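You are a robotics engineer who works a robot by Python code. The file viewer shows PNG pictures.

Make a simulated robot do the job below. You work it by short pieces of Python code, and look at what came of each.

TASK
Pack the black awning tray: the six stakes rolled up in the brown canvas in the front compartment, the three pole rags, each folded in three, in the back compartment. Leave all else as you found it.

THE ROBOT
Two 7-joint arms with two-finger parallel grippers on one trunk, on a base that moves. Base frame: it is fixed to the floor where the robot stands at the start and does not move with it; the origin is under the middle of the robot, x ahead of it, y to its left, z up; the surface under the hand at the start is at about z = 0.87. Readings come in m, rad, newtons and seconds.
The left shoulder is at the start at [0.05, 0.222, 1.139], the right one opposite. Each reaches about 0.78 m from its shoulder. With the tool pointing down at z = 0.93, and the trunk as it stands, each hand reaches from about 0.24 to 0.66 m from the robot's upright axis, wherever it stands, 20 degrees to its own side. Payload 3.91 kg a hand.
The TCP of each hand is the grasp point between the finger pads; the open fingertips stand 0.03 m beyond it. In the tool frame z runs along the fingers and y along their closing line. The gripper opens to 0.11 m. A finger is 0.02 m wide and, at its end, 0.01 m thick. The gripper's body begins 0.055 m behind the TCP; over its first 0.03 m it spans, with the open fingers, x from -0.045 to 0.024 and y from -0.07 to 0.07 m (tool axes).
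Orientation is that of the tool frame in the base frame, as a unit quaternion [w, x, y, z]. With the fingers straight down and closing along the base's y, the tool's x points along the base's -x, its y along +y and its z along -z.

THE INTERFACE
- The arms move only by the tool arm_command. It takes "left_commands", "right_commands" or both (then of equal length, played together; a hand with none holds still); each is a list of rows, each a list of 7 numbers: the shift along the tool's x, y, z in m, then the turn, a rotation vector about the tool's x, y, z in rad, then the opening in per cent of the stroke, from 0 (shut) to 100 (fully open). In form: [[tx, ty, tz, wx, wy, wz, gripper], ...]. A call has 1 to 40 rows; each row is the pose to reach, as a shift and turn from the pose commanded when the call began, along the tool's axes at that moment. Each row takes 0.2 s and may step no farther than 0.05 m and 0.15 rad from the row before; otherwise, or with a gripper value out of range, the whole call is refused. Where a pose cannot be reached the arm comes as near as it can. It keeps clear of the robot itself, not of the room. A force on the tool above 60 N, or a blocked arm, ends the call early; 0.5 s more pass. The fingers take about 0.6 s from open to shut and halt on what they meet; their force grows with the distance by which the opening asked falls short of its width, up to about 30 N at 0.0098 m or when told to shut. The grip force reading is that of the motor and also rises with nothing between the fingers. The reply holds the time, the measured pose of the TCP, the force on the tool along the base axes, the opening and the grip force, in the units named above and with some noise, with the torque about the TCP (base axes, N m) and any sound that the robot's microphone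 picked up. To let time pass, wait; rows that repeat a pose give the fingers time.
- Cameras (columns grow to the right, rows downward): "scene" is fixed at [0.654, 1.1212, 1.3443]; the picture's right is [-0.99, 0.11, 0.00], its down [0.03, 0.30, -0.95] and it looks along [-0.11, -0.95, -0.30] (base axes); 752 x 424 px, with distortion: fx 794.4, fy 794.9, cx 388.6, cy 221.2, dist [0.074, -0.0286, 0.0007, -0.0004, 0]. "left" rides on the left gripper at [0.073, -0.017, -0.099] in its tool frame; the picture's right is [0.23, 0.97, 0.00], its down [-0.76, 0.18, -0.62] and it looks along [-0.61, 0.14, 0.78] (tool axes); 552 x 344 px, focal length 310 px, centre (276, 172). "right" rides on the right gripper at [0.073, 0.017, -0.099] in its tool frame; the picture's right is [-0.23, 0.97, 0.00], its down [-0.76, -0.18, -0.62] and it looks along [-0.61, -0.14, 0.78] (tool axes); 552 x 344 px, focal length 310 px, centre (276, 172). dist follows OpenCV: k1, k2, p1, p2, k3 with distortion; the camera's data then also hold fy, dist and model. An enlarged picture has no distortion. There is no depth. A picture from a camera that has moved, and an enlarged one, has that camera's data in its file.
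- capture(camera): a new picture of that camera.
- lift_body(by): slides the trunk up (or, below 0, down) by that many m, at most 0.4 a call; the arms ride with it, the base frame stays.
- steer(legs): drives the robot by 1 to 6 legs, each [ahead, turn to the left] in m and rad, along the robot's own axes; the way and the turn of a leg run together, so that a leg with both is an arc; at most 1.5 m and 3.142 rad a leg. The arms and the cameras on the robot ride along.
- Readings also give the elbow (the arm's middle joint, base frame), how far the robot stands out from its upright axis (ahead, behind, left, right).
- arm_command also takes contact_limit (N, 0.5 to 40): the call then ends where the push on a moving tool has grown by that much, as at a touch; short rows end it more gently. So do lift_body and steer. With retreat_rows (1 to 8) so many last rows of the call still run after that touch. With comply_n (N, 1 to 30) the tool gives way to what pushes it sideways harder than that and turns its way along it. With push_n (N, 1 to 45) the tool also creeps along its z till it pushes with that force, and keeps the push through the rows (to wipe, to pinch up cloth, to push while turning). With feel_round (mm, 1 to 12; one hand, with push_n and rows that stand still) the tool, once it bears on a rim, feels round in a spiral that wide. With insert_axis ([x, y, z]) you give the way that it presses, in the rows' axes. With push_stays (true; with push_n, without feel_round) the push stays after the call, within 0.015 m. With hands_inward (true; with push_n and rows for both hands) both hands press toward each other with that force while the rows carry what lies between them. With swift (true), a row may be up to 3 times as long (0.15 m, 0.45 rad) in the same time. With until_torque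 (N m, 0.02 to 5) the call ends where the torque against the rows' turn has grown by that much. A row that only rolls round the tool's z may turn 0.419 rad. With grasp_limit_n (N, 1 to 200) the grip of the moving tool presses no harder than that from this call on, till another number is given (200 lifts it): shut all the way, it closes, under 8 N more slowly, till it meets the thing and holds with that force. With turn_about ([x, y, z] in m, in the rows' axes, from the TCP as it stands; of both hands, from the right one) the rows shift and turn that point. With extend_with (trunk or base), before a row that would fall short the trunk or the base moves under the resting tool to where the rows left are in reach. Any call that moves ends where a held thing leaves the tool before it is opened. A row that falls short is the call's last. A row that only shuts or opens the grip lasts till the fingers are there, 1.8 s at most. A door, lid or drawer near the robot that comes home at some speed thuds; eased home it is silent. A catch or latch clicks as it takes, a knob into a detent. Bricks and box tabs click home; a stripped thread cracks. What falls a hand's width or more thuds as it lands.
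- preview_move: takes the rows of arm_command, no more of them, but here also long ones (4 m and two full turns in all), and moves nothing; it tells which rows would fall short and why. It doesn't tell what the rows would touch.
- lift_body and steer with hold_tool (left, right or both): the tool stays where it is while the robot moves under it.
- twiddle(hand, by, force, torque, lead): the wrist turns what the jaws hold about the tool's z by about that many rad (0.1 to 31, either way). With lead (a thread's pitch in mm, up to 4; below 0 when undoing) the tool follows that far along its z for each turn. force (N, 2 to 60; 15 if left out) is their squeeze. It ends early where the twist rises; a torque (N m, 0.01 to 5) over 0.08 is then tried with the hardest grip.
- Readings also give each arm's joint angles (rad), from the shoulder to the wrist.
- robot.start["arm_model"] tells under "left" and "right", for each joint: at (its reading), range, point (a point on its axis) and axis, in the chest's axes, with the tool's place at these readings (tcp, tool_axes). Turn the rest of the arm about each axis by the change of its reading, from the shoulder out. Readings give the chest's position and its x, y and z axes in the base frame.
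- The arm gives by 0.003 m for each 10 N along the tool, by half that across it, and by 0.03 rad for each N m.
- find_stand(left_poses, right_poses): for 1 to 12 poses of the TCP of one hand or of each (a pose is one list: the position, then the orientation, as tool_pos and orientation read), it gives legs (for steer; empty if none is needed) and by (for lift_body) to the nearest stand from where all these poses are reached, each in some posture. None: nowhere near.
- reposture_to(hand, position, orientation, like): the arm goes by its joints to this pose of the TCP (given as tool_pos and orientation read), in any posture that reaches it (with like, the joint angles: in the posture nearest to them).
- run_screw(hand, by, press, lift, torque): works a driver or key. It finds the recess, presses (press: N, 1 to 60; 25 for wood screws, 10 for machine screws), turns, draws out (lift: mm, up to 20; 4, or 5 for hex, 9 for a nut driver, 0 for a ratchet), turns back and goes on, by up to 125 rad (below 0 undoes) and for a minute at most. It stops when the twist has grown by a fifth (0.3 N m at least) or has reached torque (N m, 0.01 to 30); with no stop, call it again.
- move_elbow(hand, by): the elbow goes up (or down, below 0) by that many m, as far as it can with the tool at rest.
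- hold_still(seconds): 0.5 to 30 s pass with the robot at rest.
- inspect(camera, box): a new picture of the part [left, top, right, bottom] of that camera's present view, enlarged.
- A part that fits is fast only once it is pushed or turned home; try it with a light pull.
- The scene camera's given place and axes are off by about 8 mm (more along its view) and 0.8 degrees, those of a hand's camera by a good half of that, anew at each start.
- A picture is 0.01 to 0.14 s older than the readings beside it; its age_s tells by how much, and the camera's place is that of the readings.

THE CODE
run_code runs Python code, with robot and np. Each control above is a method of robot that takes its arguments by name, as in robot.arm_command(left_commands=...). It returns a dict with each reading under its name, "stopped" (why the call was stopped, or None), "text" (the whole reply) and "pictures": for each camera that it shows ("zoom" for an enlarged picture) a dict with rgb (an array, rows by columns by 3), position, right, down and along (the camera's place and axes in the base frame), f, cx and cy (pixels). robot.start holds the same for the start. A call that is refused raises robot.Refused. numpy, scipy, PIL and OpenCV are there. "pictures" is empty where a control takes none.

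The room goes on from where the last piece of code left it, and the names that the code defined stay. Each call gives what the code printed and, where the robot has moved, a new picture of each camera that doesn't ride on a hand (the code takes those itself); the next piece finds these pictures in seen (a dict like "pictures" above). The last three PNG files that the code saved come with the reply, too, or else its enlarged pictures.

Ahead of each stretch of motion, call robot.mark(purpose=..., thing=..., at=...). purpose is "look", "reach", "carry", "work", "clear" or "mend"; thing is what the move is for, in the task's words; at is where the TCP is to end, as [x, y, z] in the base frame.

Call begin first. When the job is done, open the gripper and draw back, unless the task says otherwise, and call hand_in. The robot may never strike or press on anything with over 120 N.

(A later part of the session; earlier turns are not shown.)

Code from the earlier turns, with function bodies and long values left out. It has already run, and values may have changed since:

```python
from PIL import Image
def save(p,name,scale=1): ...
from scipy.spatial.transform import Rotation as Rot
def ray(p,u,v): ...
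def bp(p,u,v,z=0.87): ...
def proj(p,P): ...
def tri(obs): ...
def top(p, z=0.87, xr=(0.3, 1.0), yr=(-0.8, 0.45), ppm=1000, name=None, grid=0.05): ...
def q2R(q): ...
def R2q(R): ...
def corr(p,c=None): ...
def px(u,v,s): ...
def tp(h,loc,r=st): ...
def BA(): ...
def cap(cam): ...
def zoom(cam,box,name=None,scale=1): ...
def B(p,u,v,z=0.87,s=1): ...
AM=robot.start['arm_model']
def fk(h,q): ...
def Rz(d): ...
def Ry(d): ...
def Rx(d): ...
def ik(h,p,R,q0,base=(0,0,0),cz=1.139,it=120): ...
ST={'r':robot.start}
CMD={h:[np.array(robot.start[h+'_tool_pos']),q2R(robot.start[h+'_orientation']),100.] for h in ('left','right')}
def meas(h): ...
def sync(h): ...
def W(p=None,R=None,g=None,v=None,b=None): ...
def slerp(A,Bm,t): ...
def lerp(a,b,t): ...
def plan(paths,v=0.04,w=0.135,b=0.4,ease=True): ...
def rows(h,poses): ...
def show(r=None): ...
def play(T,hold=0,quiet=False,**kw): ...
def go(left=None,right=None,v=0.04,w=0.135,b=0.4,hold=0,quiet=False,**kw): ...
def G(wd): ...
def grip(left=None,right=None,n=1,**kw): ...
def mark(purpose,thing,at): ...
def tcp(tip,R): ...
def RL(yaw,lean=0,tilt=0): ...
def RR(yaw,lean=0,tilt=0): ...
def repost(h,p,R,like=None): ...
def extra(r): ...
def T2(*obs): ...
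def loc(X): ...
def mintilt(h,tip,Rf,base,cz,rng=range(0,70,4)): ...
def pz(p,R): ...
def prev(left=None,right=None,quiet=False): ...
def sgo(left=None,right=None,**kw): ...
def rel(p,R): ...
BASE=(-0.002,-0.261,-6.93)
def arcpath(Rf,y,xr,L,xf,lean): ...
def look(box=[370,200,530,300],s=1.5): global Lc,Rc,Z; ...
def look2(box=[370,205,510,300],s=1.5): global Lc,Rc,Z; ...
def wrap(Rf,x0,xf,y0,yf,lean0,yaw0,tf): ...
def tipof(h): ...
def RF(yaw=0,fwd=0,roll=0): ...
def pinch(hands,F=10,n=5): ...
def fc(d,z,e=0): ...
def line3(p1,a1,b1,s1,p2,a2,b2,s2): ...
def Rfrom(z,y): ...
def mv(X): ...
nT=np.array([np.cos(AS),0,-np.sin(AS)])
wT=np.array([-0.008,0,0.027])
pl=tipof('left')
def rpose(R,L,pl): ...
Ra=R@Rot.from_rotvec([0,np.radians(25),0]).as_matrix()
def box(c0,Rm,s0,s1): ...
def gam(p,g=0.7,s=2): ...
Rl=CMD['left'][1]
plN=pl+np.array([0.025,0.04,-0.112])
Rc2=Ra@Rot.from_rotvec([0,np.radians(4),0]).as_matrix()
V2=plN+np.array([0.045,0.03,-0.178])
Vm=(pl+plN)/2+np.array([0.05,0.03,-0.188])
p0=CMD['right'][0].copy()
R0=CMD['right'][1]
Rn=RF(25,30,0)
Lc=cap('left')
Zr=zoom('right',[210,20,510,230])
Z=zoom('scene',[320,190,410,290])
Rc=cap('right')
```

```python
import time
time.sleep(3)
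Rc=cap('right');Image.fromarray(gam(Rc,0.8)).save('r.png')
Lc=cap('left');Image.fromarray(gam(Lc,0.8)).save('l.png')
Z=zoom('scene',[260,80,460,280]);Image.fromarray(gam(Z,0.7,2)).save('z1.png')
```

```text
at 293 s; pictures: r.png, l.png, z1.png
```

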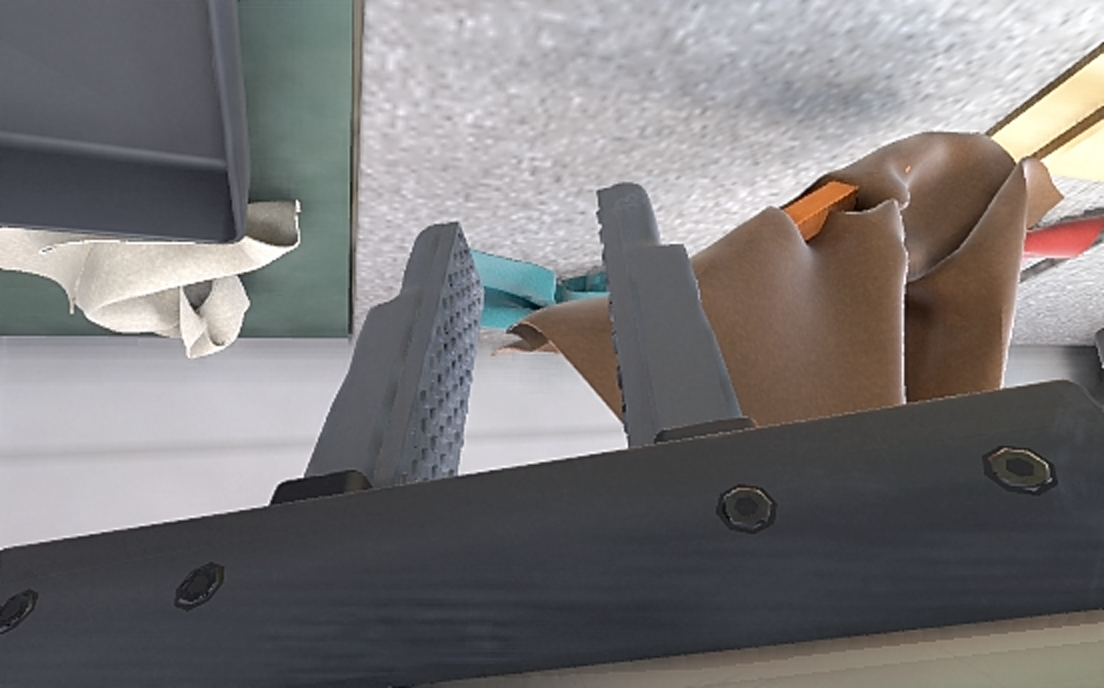

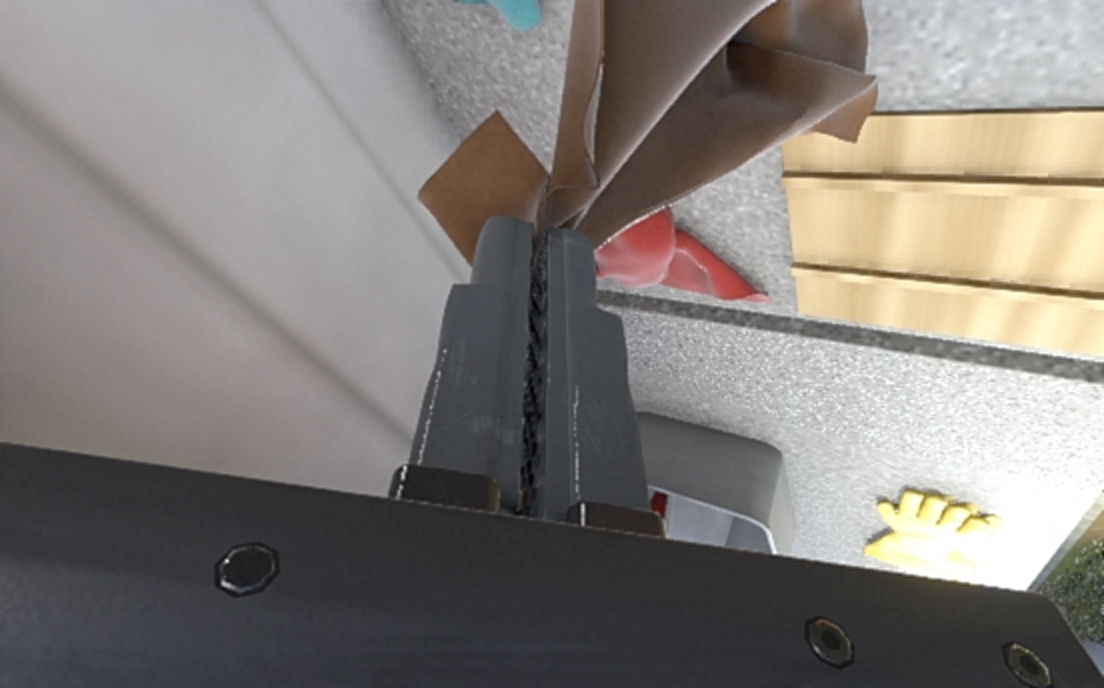

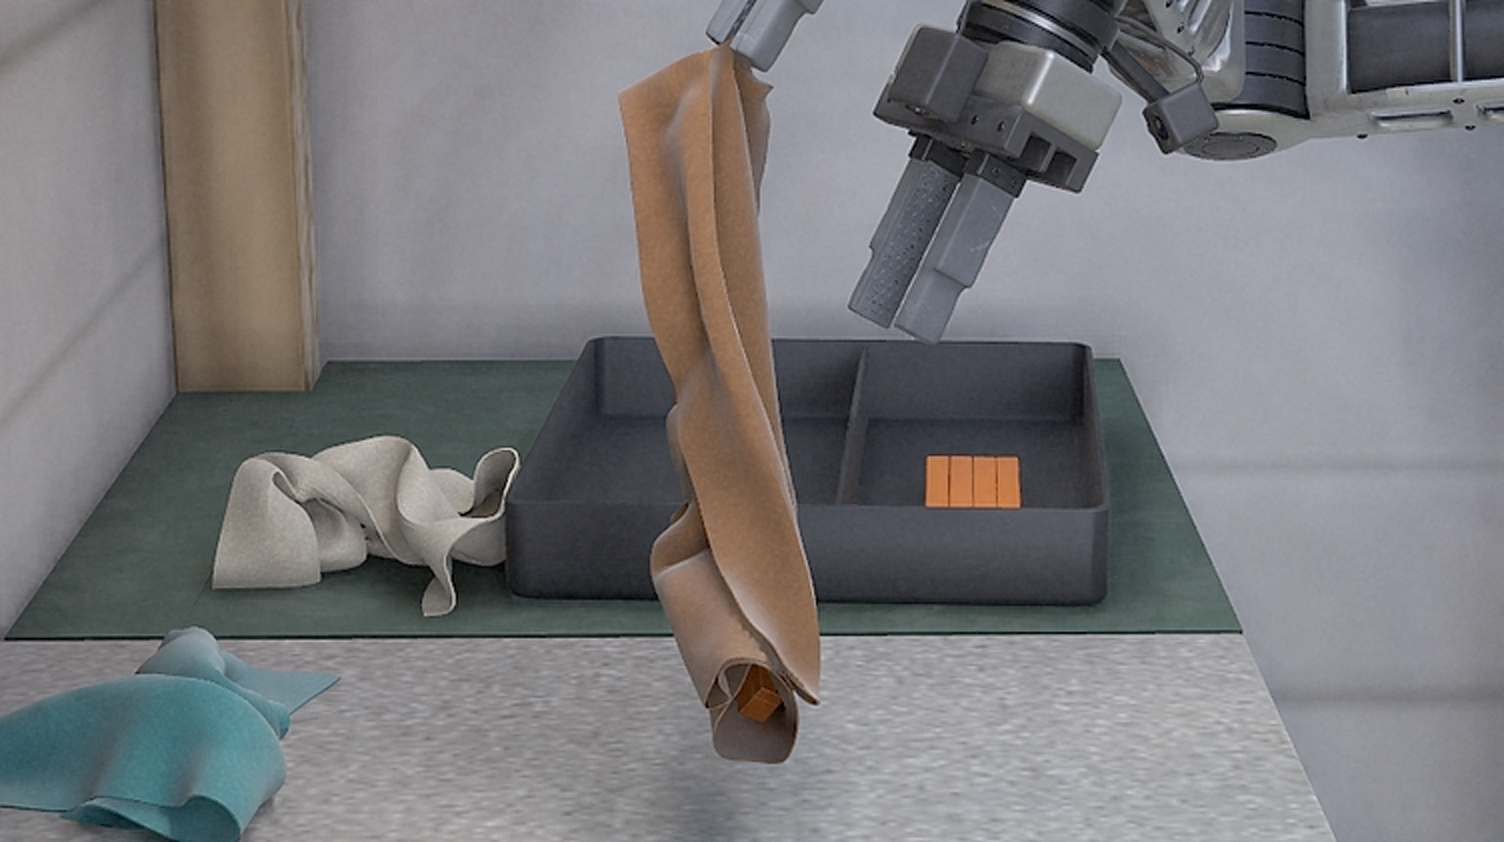

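```python
print('mouth bottom',T2((Z,770,762,2),(Rc,950,132,2)))
print('pleat low',T2((Z,818,703,2),(Rc,1026,157,2)),T2((Z,818,703,2),(Lc,876,78,2)))
print('upper end',T2((Z,672,415,2),(Rc,510,330,2)))
print('top corner',T2((Z,619,94,2),(Lc,420,195,2)))
print('hem corner', T2((Rc,1062,195,2),(Lc,856,142,2)))
# back-project window on plane x=0.575
for uv in ((790,208),(857,188),(908,168)):
    c=corr(Rc);d=ray(c,*px(*uv,2));print(uv,np.round(c['position']+d*(0.572-c['position'][0])/d[0],3))
Zr=zoom('right',[340,40,540,165]);Image.fromarray(gam(Zr,0.8,2.6)).save('zr.png')
Z2=zoom('scene',[330,215,400,275]);Image.fromarray(gam(Z2,0.6,2)).save('z1.png')
```

```text
mouth bottom (array([ 0.5732, -0.0754,  0.9064]), array([0., 0.]))
pleat low (array([ 0.5562, -0.061 ,  0.9345]), array([0.0001, 0.0001])) (array([ 0.5578, -0.0591,  0.9354]), array([0.0016, 0.0016]))
upper end (array([ 0.603 , -0.2982,  0.9926]), array([0.0068, 0.0068]))
top corner (array([ 0.6243, -0.1836,  1.1455]), array([0.0022, 0.0022]))
hem corner (array([ 0.5685, -0.0287,  0.9447]), array([0.0001, 0.0001]))
(790, 208) [ 0.572 -0.183  0.958]
(857, 188) [ 0.572 -0.145  0.946]
(908, 168) [ 0.572 -0.112  0.932]
at 293 s; pictures: zr.png, z1.png
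```

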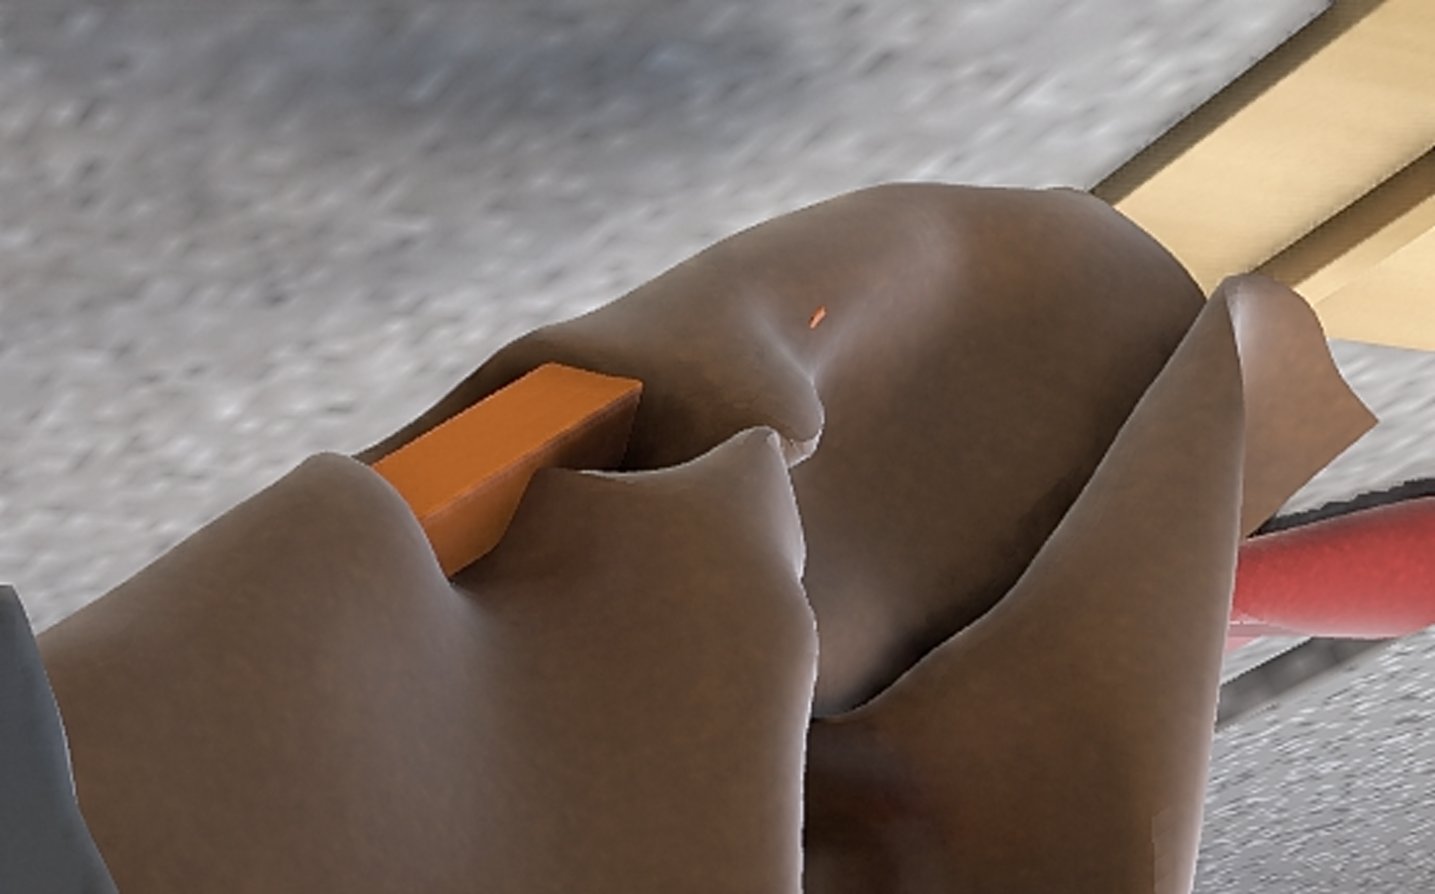

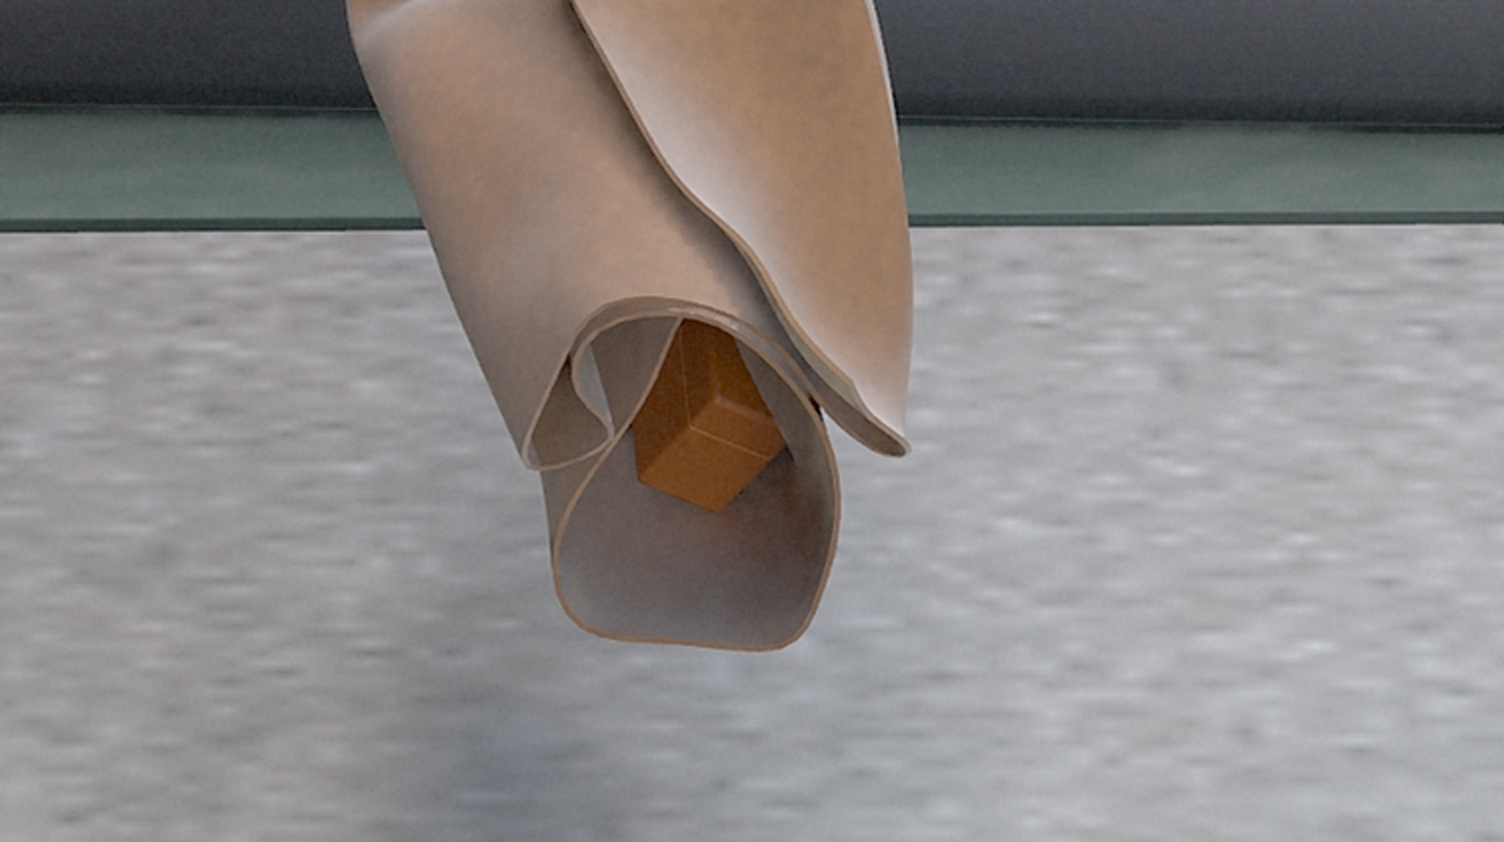

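```python
qr=ST['r']['right_joint angles'];ql=ST['r']['left_joint angles']
print(AM['left']['range'],AM['right']['range'])
Rl=CMD['left'][1]
for name,R in (('same',Rl),('up',Rfrom([0.3,0.0,-0.95],Rl[:,1])),('up2',Rfrom([0.3,-0.15,-0.95],Rl[:,1])),('up3',Rfrom([0.3,-0.15,-0.95],Rz(-30)@Rl[:,1]))):
    q=ql
    for tip in ([0.575,-0.165,1.12],[0.55,-0.23,1.04],[0.47,-0.29,0.96],[0.40,-0.31,0.885]):
        q,e,el=ik('left',tcp(tip,R),R,q,BASE,1.137);print(name,tip,round(e,4),np.round(el,2),np.round(q,1))
for R,tip in ((RR(0,15,-15),[0.59,-0.42,1.03]),(RF(10,25,0),[0.60,-0.45,1.03]),(RF(10,20,45),[0.60,-0.43,1.03])):
    q,e,el=ik('right',tcp(tip,R),R,qr,BASE,1.137);print(np.round(R[:,0],2),np.round(R[:,2],2),round(e,4),np.round(el,2),np.round(q,1))
```

```text
[[-1.15192, 2.96706], [-0.40143, 2.56563], [-2.56563, 2.56563], [0.03491, 2.51327], [-2.86234, 2.86234], [-2.00713, 2.00713], [-3.00197, 3.00197]] [[-1.15192, 2.96706], [-0.40143, 2.56563], [-2.56563, 2.56563], [0.03491, 2.51327], [-2.86234, 2.86234], [-2.00713, 2.00713], [-3.00197, 3.00197]]
same [0.575, -0.165, 1.12] 0.0 [0.32 0.05 1.28] [ 2.1  0.5 -1.8  1.6  1.5 -1.6  2.1]
same [0.55, -0.23, 1.04] 0.0 [ 0.34 -0.    1.26] [ 2.   0.3 -1.9  1.6  1.4 -1.5  2.4]
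same [0.47, -0.29, 0.96] 0.0001 [ 0.36 -0.06  1.23] [ 1.9  0.1 -1.9  1.8  1.3 -1.5  2.7]
same [0.4, -0.31, 0.885] 0.0001 [ 0.37 -0.09  1.16] [ 1.7  0.  -1.9  1.9  1.1 -1.7  3. ]
up [0.575, -0.165, 1.12] 0.0 [0.33 0.05 1.26] [ 2.1  0.5 -1.7  1.3  1.7 -1.6  1.8]
up [0.55, -0.23, 1.04] 0.0 [0.35 0.02 1.24] [ 2.   0.4 -1.8  1.5  1.6 -1.5  2.1]
up [0.47, -0.29, 0.96] 0.0001 [ 0.36 -0.01  1.22] [ 1.9  0.3 -1.8  1.7  1.5 -1.4  2.5]
up [0.4, -0.31, 0.885] 0.0 [ 0.37 -0.04  1.19] [ 1.8  0.2 -1.9  1.9  1.4 -1.3  2.8]
up2 [0.575, -0.165, 1.12] 0.0 [0.32 0.07 1.25] [ 2.   0.6 -1.7  1.3  1.8 -1.5  1.8]
up2 [0.55, -0.23, 1.04] 0.0 [0.34 0.05 1.23] [ 1.9  0.5 -1.7  1.5  1.7 -1.3  2. ]
up2 [0.47, -0.29, 0.96] 0.0001 [0.35 0.02 1.21] [ 1.9  0.4 -1.8  1.8  1.5 -1.2  2.4]
up2 [0.4, -0.31, 0.885] 0.0 [ 0.37 -0.01  1.19] [ 1.8  0.3 -1.9  2.   1.3 -1.2  2.8]
up3 [0.575, -0.165, 1.12] 0.0 [0.32 0.07 1.25] [ 2.   0.6 -1.7  1.3  1.8 -1.5  1.3]
up3 [0.55, -0.23, 1.04] 0.0 [0.34 0.05 1.23] [ 1.9  0.5 -1.7  1.5  1.7 -1.3  1.5]
up3 [0.47, -0.29, 0.96] 0.0001 [0.35 0.02 1.21] [ 1.9  0.4 -1.8  1.8  1.5 -1.2  1.9]
up3 [0.4, -0.31, 0.885] 0.0 [ 0.37 -0.01  1.18] [ 1.8  0.3 -1.9  2.   1.3 -1.2  2.3]
[ 0.07 -0.97 -0.25] [ 0.25  0.26 -0.93] 0.0001 [ 0.3  -0.6   1.14] [ 1.5  0.3 -1.1  1.1  1.4 -1.6 -1. ]
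[-0.89 -0.16 -0.42] [ 0.42  0.07 -0.91] 0.0 [ 0.29 -0.62  1.12] [ 1.5  0.4 -1.1  1.3  1.1 -1.6  0.5]
[-0.53 -0.81 -0.24] [ 0.34  0.06 -0.94] 0.0 [ 0.3  -0.59  1.14] [ 1.6  0.3 -1.2  1.1  1.2 -1.6 -0.3]
at 293 s; pictures: none, as the robot has not moved
```

```python
Rl2=Rfrom([0.33,-0.08,-0.94],Rl[:,1]);Rq=RF(10,20,45)
Ls=[([0.575,-0.16,1.122],0.25),([0.555,-0.215,1.045],0.5),([0.48,-0.285,0.96],0.8),([0.405,-0.305,0.884],1.0)]
Rs=[([0.51,-0.39,1.03],0.25),([0.56,-0.43,1.03],0.6),([0.60,-0.43,1.03],1),([0.60,-0.43,1.03],1)]
R0=CMD['right'][1]
mark('mend','canvas with two caught stakes',tcp(Ls[-1][0],Rl2))
sgo(left=[W(tcp(t,slerp(Rl,Rl2,s)),slerp(Rl,Rl2,s),0) for t,s in Ls],right=[W(tcp(t,slerp(R0,Rq,s)),slerp(R0,Rq,s),G(0.03)) for t,s in Rs],v=0.022)
Z=zoom('scene',[290,190,500,310],'z1.png',2)
Rc=cap('right');Lc=cap('left');Image.fromarray(np.hstack([Lc['rgb'],Rc['rgb']])).resize((1656,516),Image.LANCZOS).save('lr.png')
```

```text
l [ 0.3948 -0.303   0.9119] z [ 0.33 -0.08 -0.94] err 0.0006 0.003 F [0.1, -0.7, 0.3] w 0.0018 gf 30.6 q [1.8, 0.3, -1.9, 2.0, 1.3, -1.2, 2.8]
r [ 0.5894 -0.4313  1.0573] z [ 0.33  0.06 -0.94] err 0.0011 0.004 F [-1.1, -2.3, 0.0] w 0.0297 gf 0.1 q [1.5, 0.3, -1.1, 1.1, 1.2, -1.6, -0.3]
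at 298 s; pictures: scene, z1.png, lr.png
```

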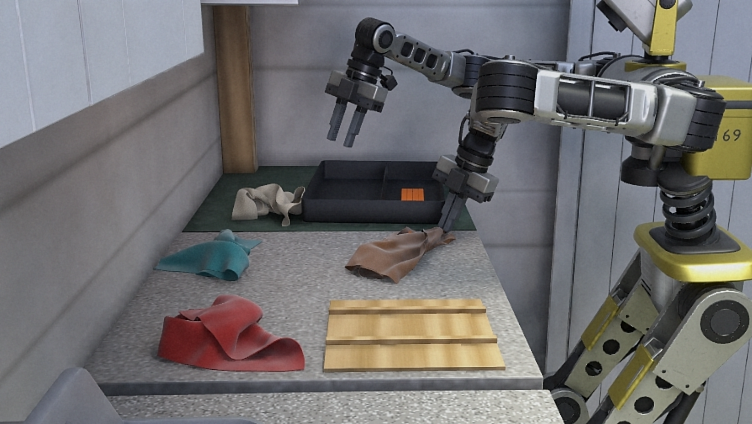

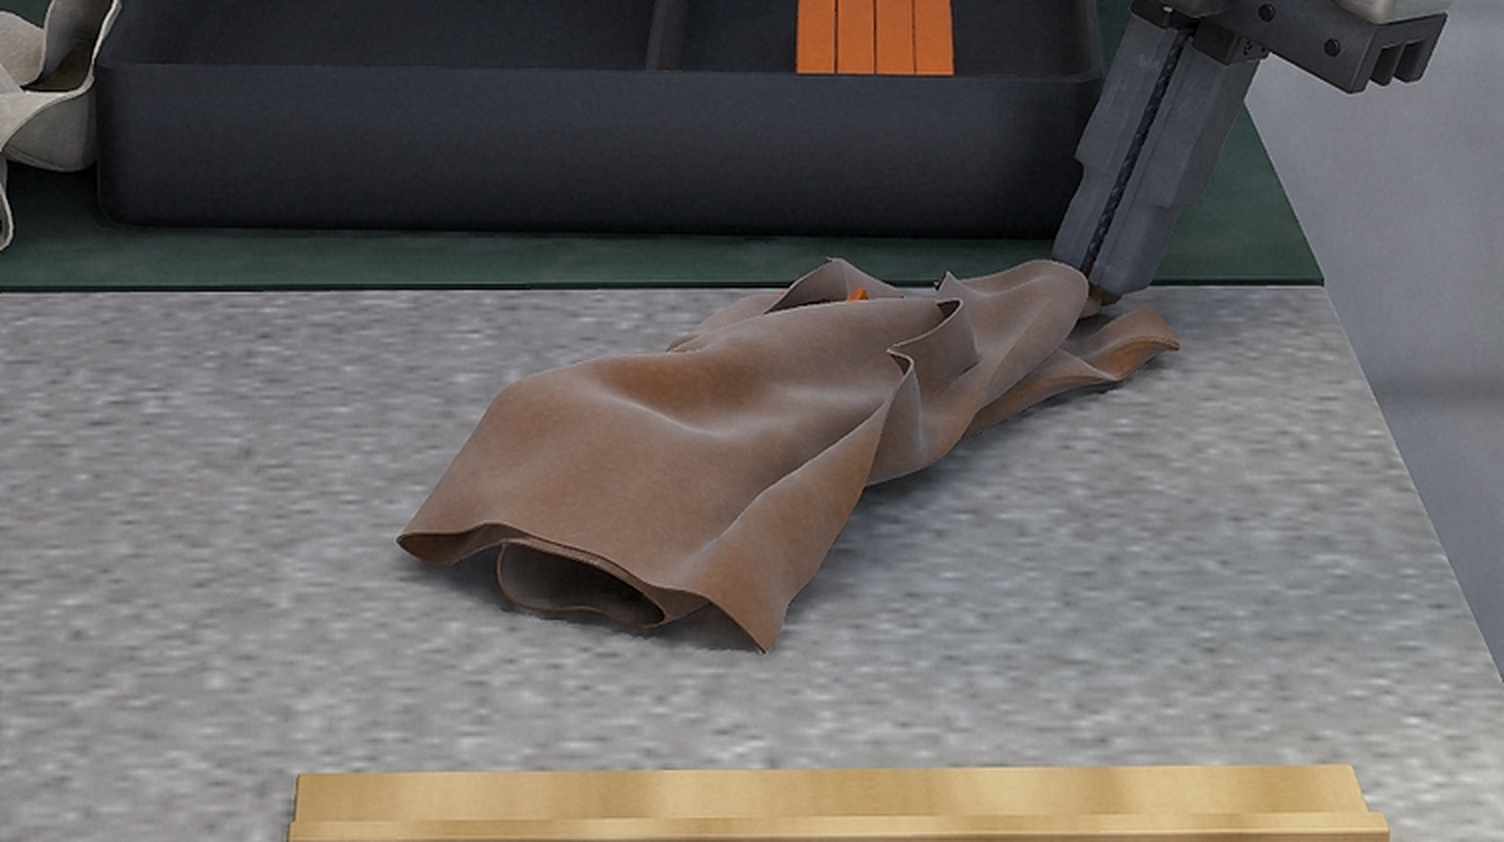

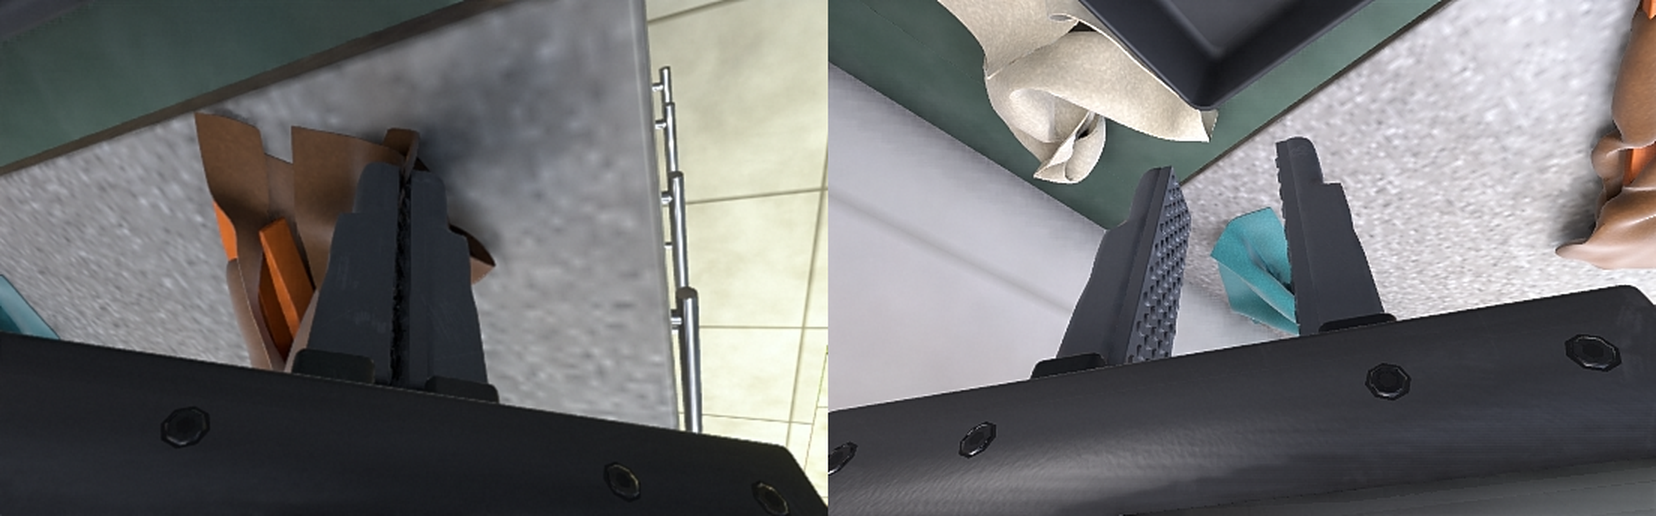

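```python
Lz=zoom('left',[100,50,380,260]);Image.fromarray(gam(Lz,0.7,2.5)).save('l.png')
Rz_=zoom('right',[380,0,552,200]);Image.fromarray(gam(Rz_,0.8,2.5)).save('r.png')
Z=zoom('scene',[335,215,465,290]);Image.fromarray(gam(Z,0.8,2)).save('z1.png')
for uv in ((398,542),(766,652),(890,350),(958,300),(832,258),(1178,348),(500,580),(660,620)):
    print(uv,B(zoom('scene',[290,190,500,310]),*uv,0.88,2))
```

```text
(398, 542) [ 0.6031 -0.1208  0.88  ]
(766, 652) [ 0.524  -0.0433  0.88  ]
(890, 350) [ 0.4688 -0.2518  0.88  ]
(958, 300) [ 0.4452 -0.2919  0.88  ]
(832, 258) [ 0.4744 -0.3318  0.88  ]
(1178, 348) [ 0.3936 -0.2468  0.88  ]
(500, 580) [ 0.5806 -0.0936  0.88  ]
(660, 620) [ 0.546 -0.065  0.88 ]
at 298 s; pictures: l.png, r.png, z1.png
```

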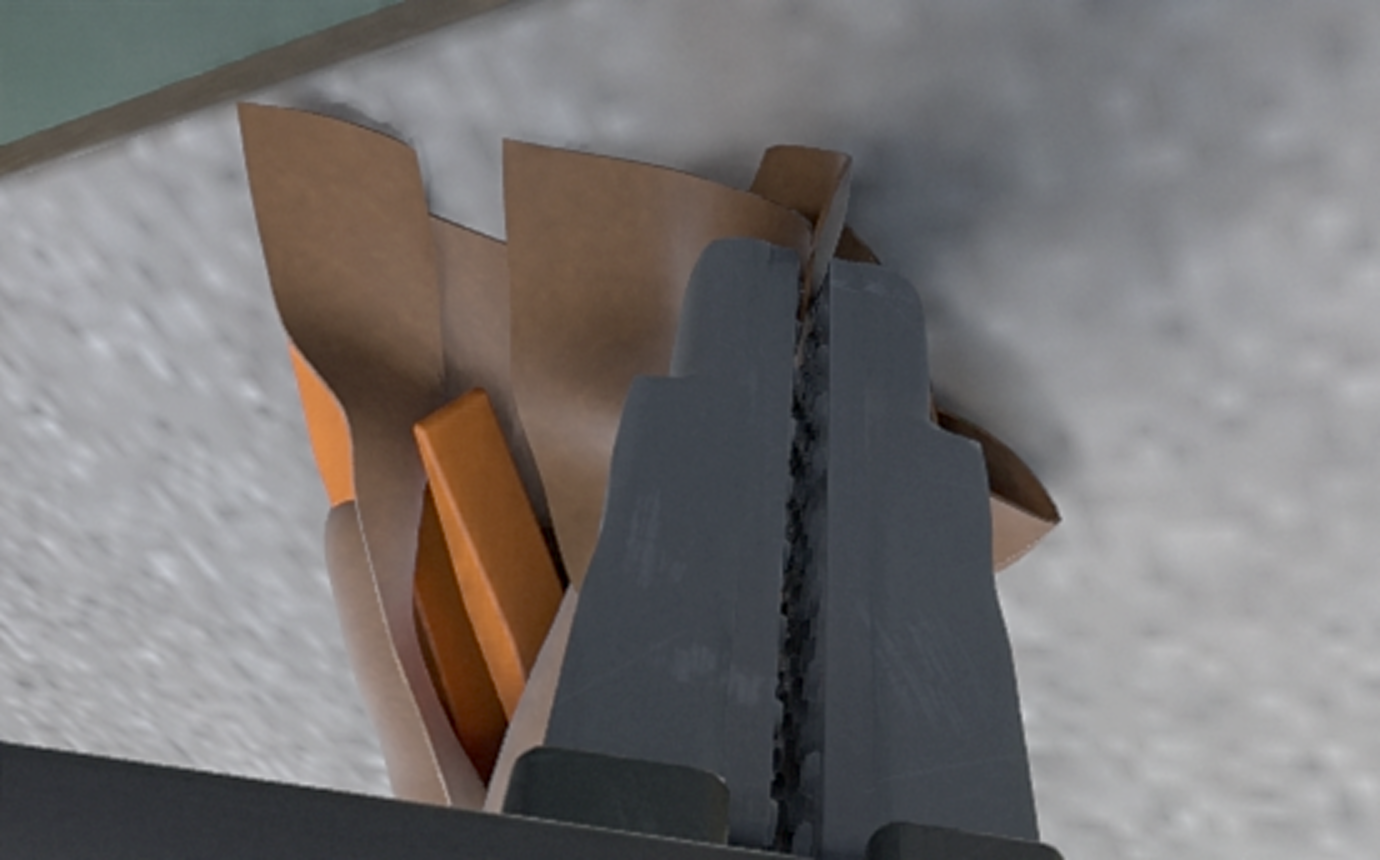

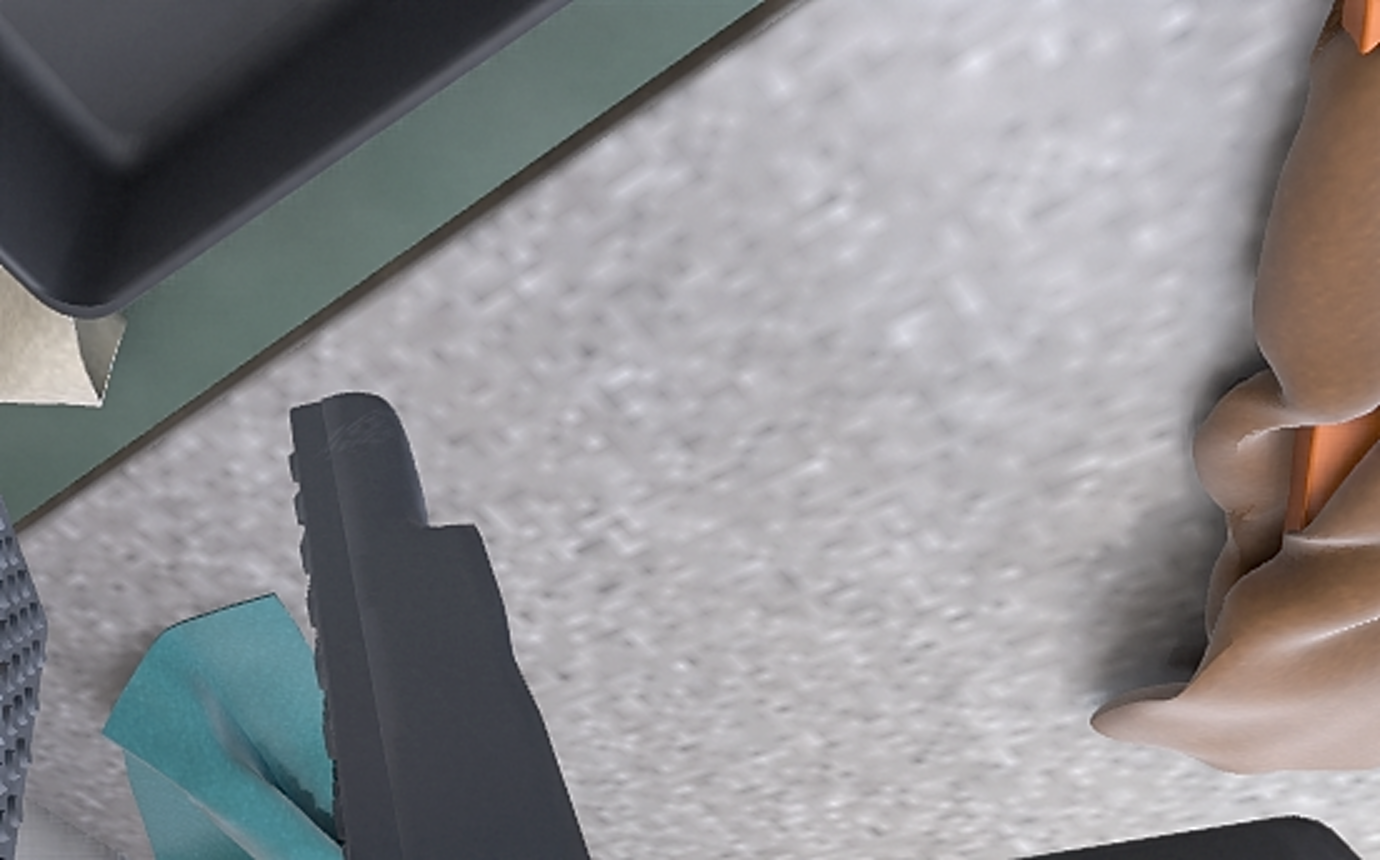

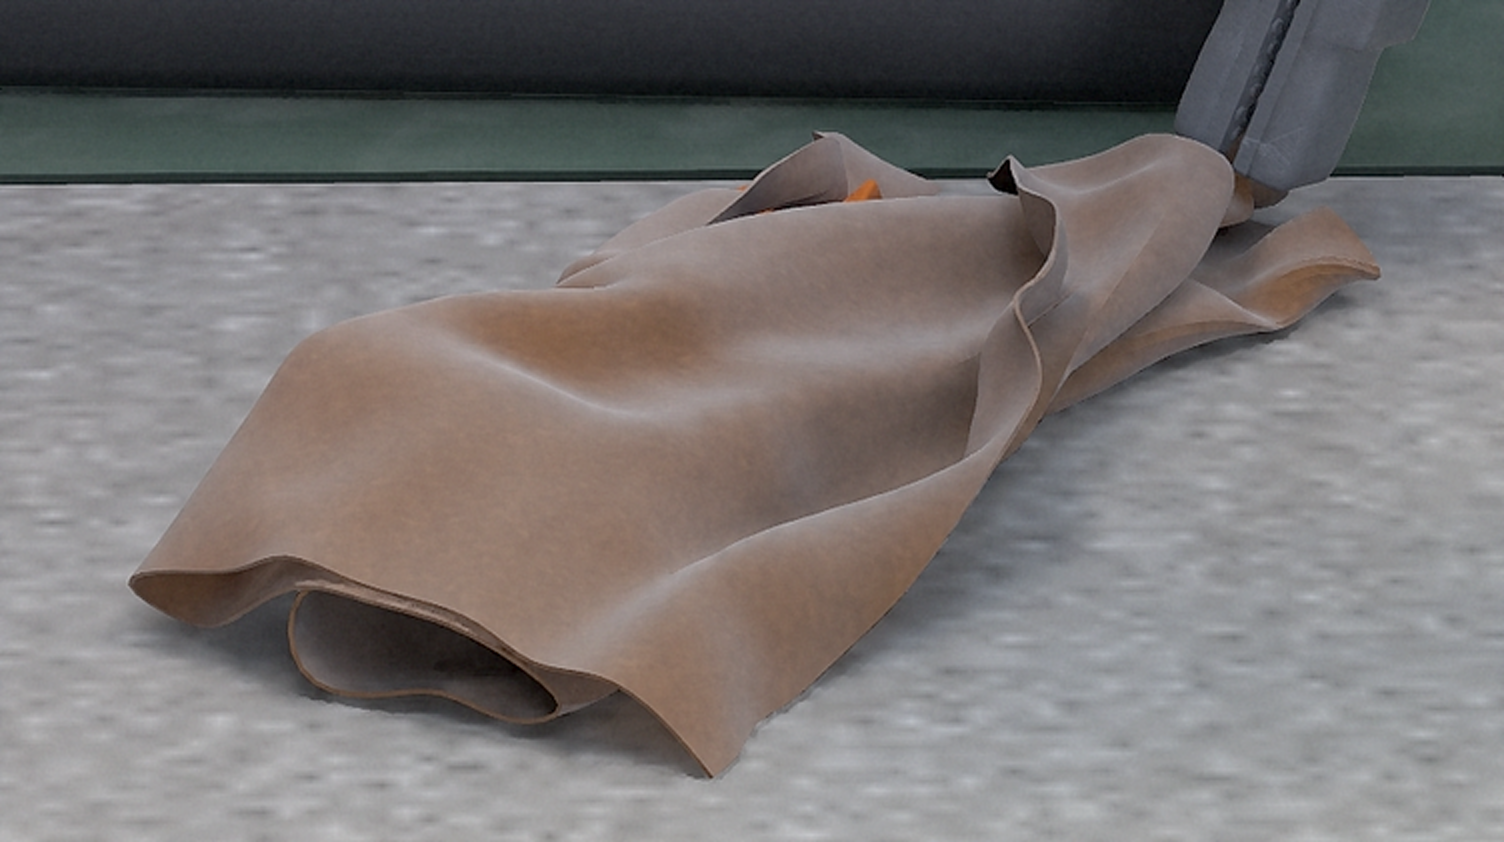

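```python
print('flap corner',T2((Z,815,133,2),(Lz,238,103,2.5)))
print('stake6 tip',T2((Z,876,181,2),(Lz,450,405,2.5)))
print('top corner',T2((Z,1009,156,2),(Lz,503,139,2.5)))
print('pleat',T2((Z,1380,275,2),(Lz,1059,520,2.5)))
print('head fold',T2((Z,130,580,2),(Rz_,1091,720,2.5)))
print('L corner',B(Z,711,777,0.872,2),B(Z,800,690,0.873,2),B(Z,870,620,0.875,2),B(Z,940,540,0.878,2))
qr=ST['r']['right_joint angles'];ql=ST['r']['left_joint angles']
for R,tip in ((RL(-15,0,0),[0.515,-0.06,0.872]),(RL(-5,0,0),[0.38,-0.03,0.88])):
    q=ql
    for s in np.linspace(0,1,8):
        Rs_=slerp(CMD['left'][1],R,s);q,e,el=ik('left',tcp(np.array(tip)*s+(1-s)*np.array([0.42,-0.3,0.95]),Rs_),Rs_,q,BASE,1.137)
    print('L',round(e,4),np.round(el,2),np.round(q,1))
for R,tip in ((RR(-19,0,0),[0.475,-0.32,0.88]),(RR(-5,10,-15),[0.67,-0.33,0.89]),(RR(-5,10,-25),[0.68,-0.33,0.89])):
    q,e,el=ik('right',tcp(tip,R),R,qr,BASE,1.137);print('R',round(e,4),np.round(el,2),np.round(q,1))
```

```text
flap corner (array([ 0.4733, -0.3476,  0.8739]), array([0.0011, 0.0011]))
stake6 tip (array([ 0.468 , -0.3026,  0.8793]), array([0.0015, 0.0015]))
top corner (array([ 0.4404, -0.3322,  0.8731]), array([0.0023, 0.0023]))
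pleat (array([ 0.3899, -0.2658,  0.8738]), array([0.0003, 0.0003]))
head fold (array([ 0.6025, -0.1347,  0.8758]), array([0.0001, 0.0001]))
L corner [ 0.5234 -0.0579  0.872 ] [ 0.5072 -0.088   0.873 ] [ 0.4941 -0.1103  0.875 ] [ 0.4804 -0.1352  0.878 ]
L 0.0002 [0.31 0.13 1.16] [ 1.7  0.8 -1.9  1.6  1.7 -1.3 -1. ]
L 0.0001 [0.23 0.21 1.17] [ 1.9  1.2 -2.1  2.2  1.6 -1.3 -0.6]
R 0.0 [ 0.3  -0.55  1.06] [ 1.3  0.2 -1.3  1.3  1.3 -1.7 -0.2]
R 0.0133 [ 0.31 -0.44  1.11] [ 1.5 -0.3 -1.2  0.1  1.2 -1.2 -1.3]
R 0.0002 [ 0.32 -0.46  1.1 ] [ 1.4 -0.1 -1.3  0.4  1.1 -1.1 -1.1]
at 298 s; pictures: none, as the robot has not moved
```

```python
R0=CMD['left'][1];t0=tipof('left');Rr0=CMD['right'][1]
RLa=RL(-27);RRa=RR(-15)
cL=np.array([0.515,-0.075,0.87]);cR=np.array([0.472,-0.335,0.87])
mark('mend','brown canvas',tcp(cL+[0,0,0.06],RLa))
grip(left=G(0.022),quiet=True)
Rm1=RF(25,10,0);Rm2=RF(-45,0,0)
sgo(left=[W(tcp(t0+[-0.005,0,0.04],R0),R0,G(0.025),v=0.025),W(tcp([0.43,-0.22,0.97],Rm1),Rm1,G(0.03)),W(tcp([0.48,-0.12,0.97],Rm2),Rm2),W(tcp(cL+[0,0,0.07],RLa),RLa)],
    right=[W(),W(tcp([0.58,-0.42,1.02],slerp(Rr0,RRa,0.2)),slerp(Rr0,RRa,0.2)),W(tcp([0.53,-0.38,0.99],slerp(Rr0,RRa,0.6)),slerp(Rr0,RRa,0.6)),W(tcp(cR+[0,0,0.075],RRa),RRa)])
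Lc=cap('left');Rc=cap('right');Image.fromarray(gam(Lc,0.8)).save('l.png');Image.fromarray(gam(Rc,0.8)).save('r.png')
Z=zoom('scene',[335,215,465,290]);Image.fromarray(gam(Z,0.8,2)).save('z1.png')
```

```text
l [ 0.5152 -0.075   0.9703] z [-0. -0. -1.] err 0.0004 0.004 F [-2.1, 0.2, 1.4] w 0.0307 gf 0.1 q [1.7, 0.8, -1.7, 1.6, 1.7, -1.5, -1.2]
r [ 0.4708 -0.3347  0.9742] z [ 0. -0. -1.] err 0.0015 0.004 F [-0.7, -0.6, -0.8] w 0.0297 gf 0.1 q [1.5, 0.2, -1.3, 1.4, 1.4, -1.8, -0.3]
at 304 s; pictures: scene, l.png, r.png, z1.png
```

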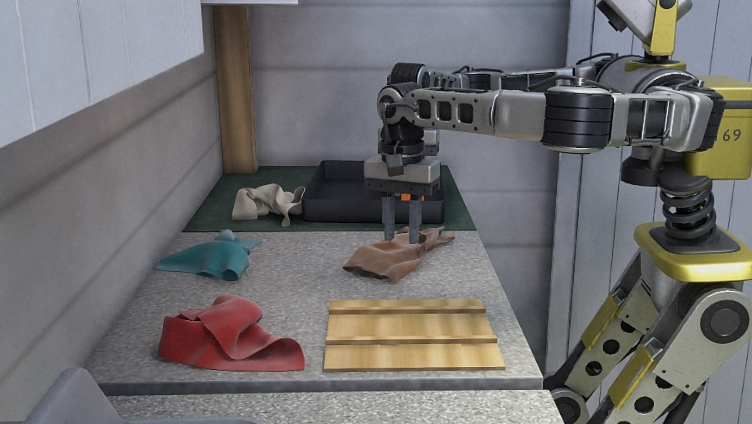

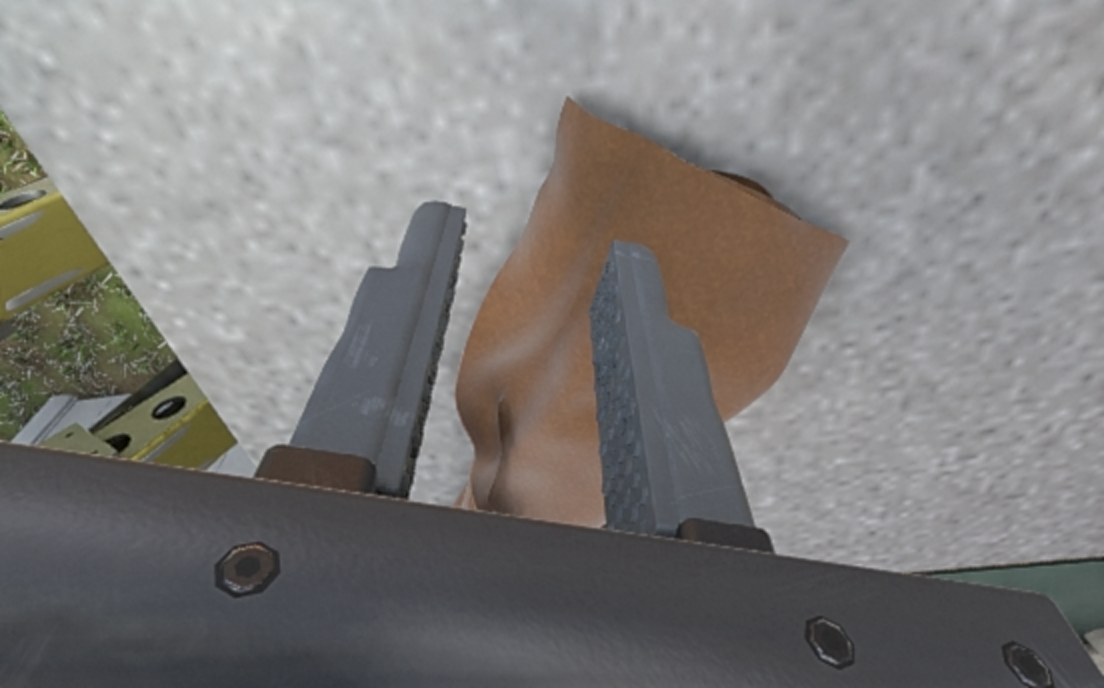

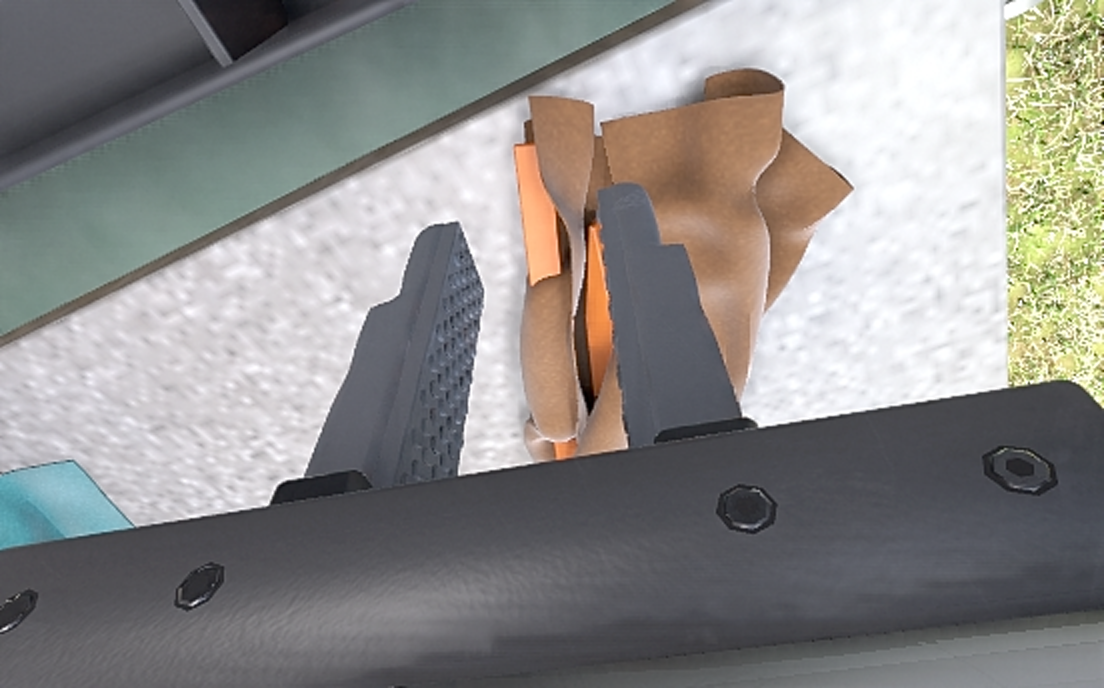

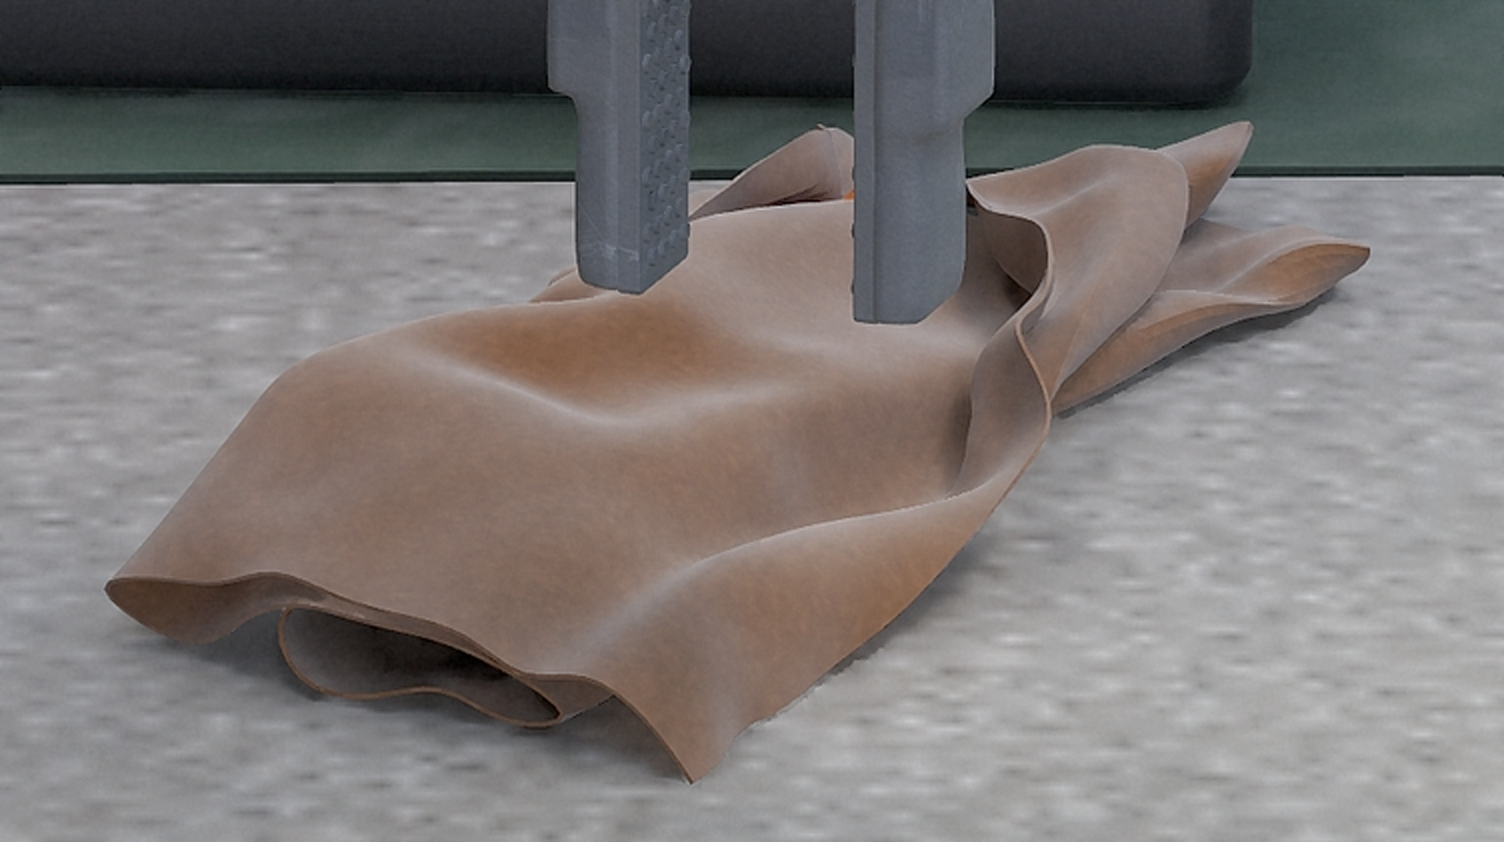

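```python
Zr=zoom('right',[220,25,400,240]);Image.fromarray(gam(Zr,1.0,2.6)).save('r.png')
Zr2=zoom('right',[235,35,345,145]);Image.fromarray(gam(Zr2,1.0,2.6)).save('r2.png')
print('flap corner',T2((Rc,529,97,2),(Lz,238,103,2.5)),T2((Rc,529,97,2),(Z,818,125,2)))
print('fold',T2((Rc,594,104,2),(Lz,415,148,2.5)))
print('rear tip',B(Rc,515,147,0.876,2),B(Rc,535,145,0.876,2),B(Rc,545,280,0.884,2))
print('L corner',T2((Lc,568,97,2),(Z,692,783,2)),B(Lc,553,165,0.872,2),B(Lc,520,235,0.873,2))
```

```text
flap corner (array([ 0.4696, -0.3473,  0.8758]), array([0.0002, 0.0002])) (array([ 0.4716, -0.3473,  0.8759]), array([0.002, 0.002]))
fold (array([ 0.4539, -0.334 ,  0.8698]), array([0.0001, 0.0001]))
rear tip [ 0.4811 -0.3359  0.876 ] [ 0.4752 -0.3334  0.876 ] [ 0.494  -0.2923  0.884 ]
L corner (array([ 0.5254, -0.0632,  0.869 ]), array([0.0001, 0.0001])) [ 0.5162 -0.0815  0.872 ] [ 0.4997 -0.1024  0.873 ]
at 304 s; pictures: r.png, r2.png
```

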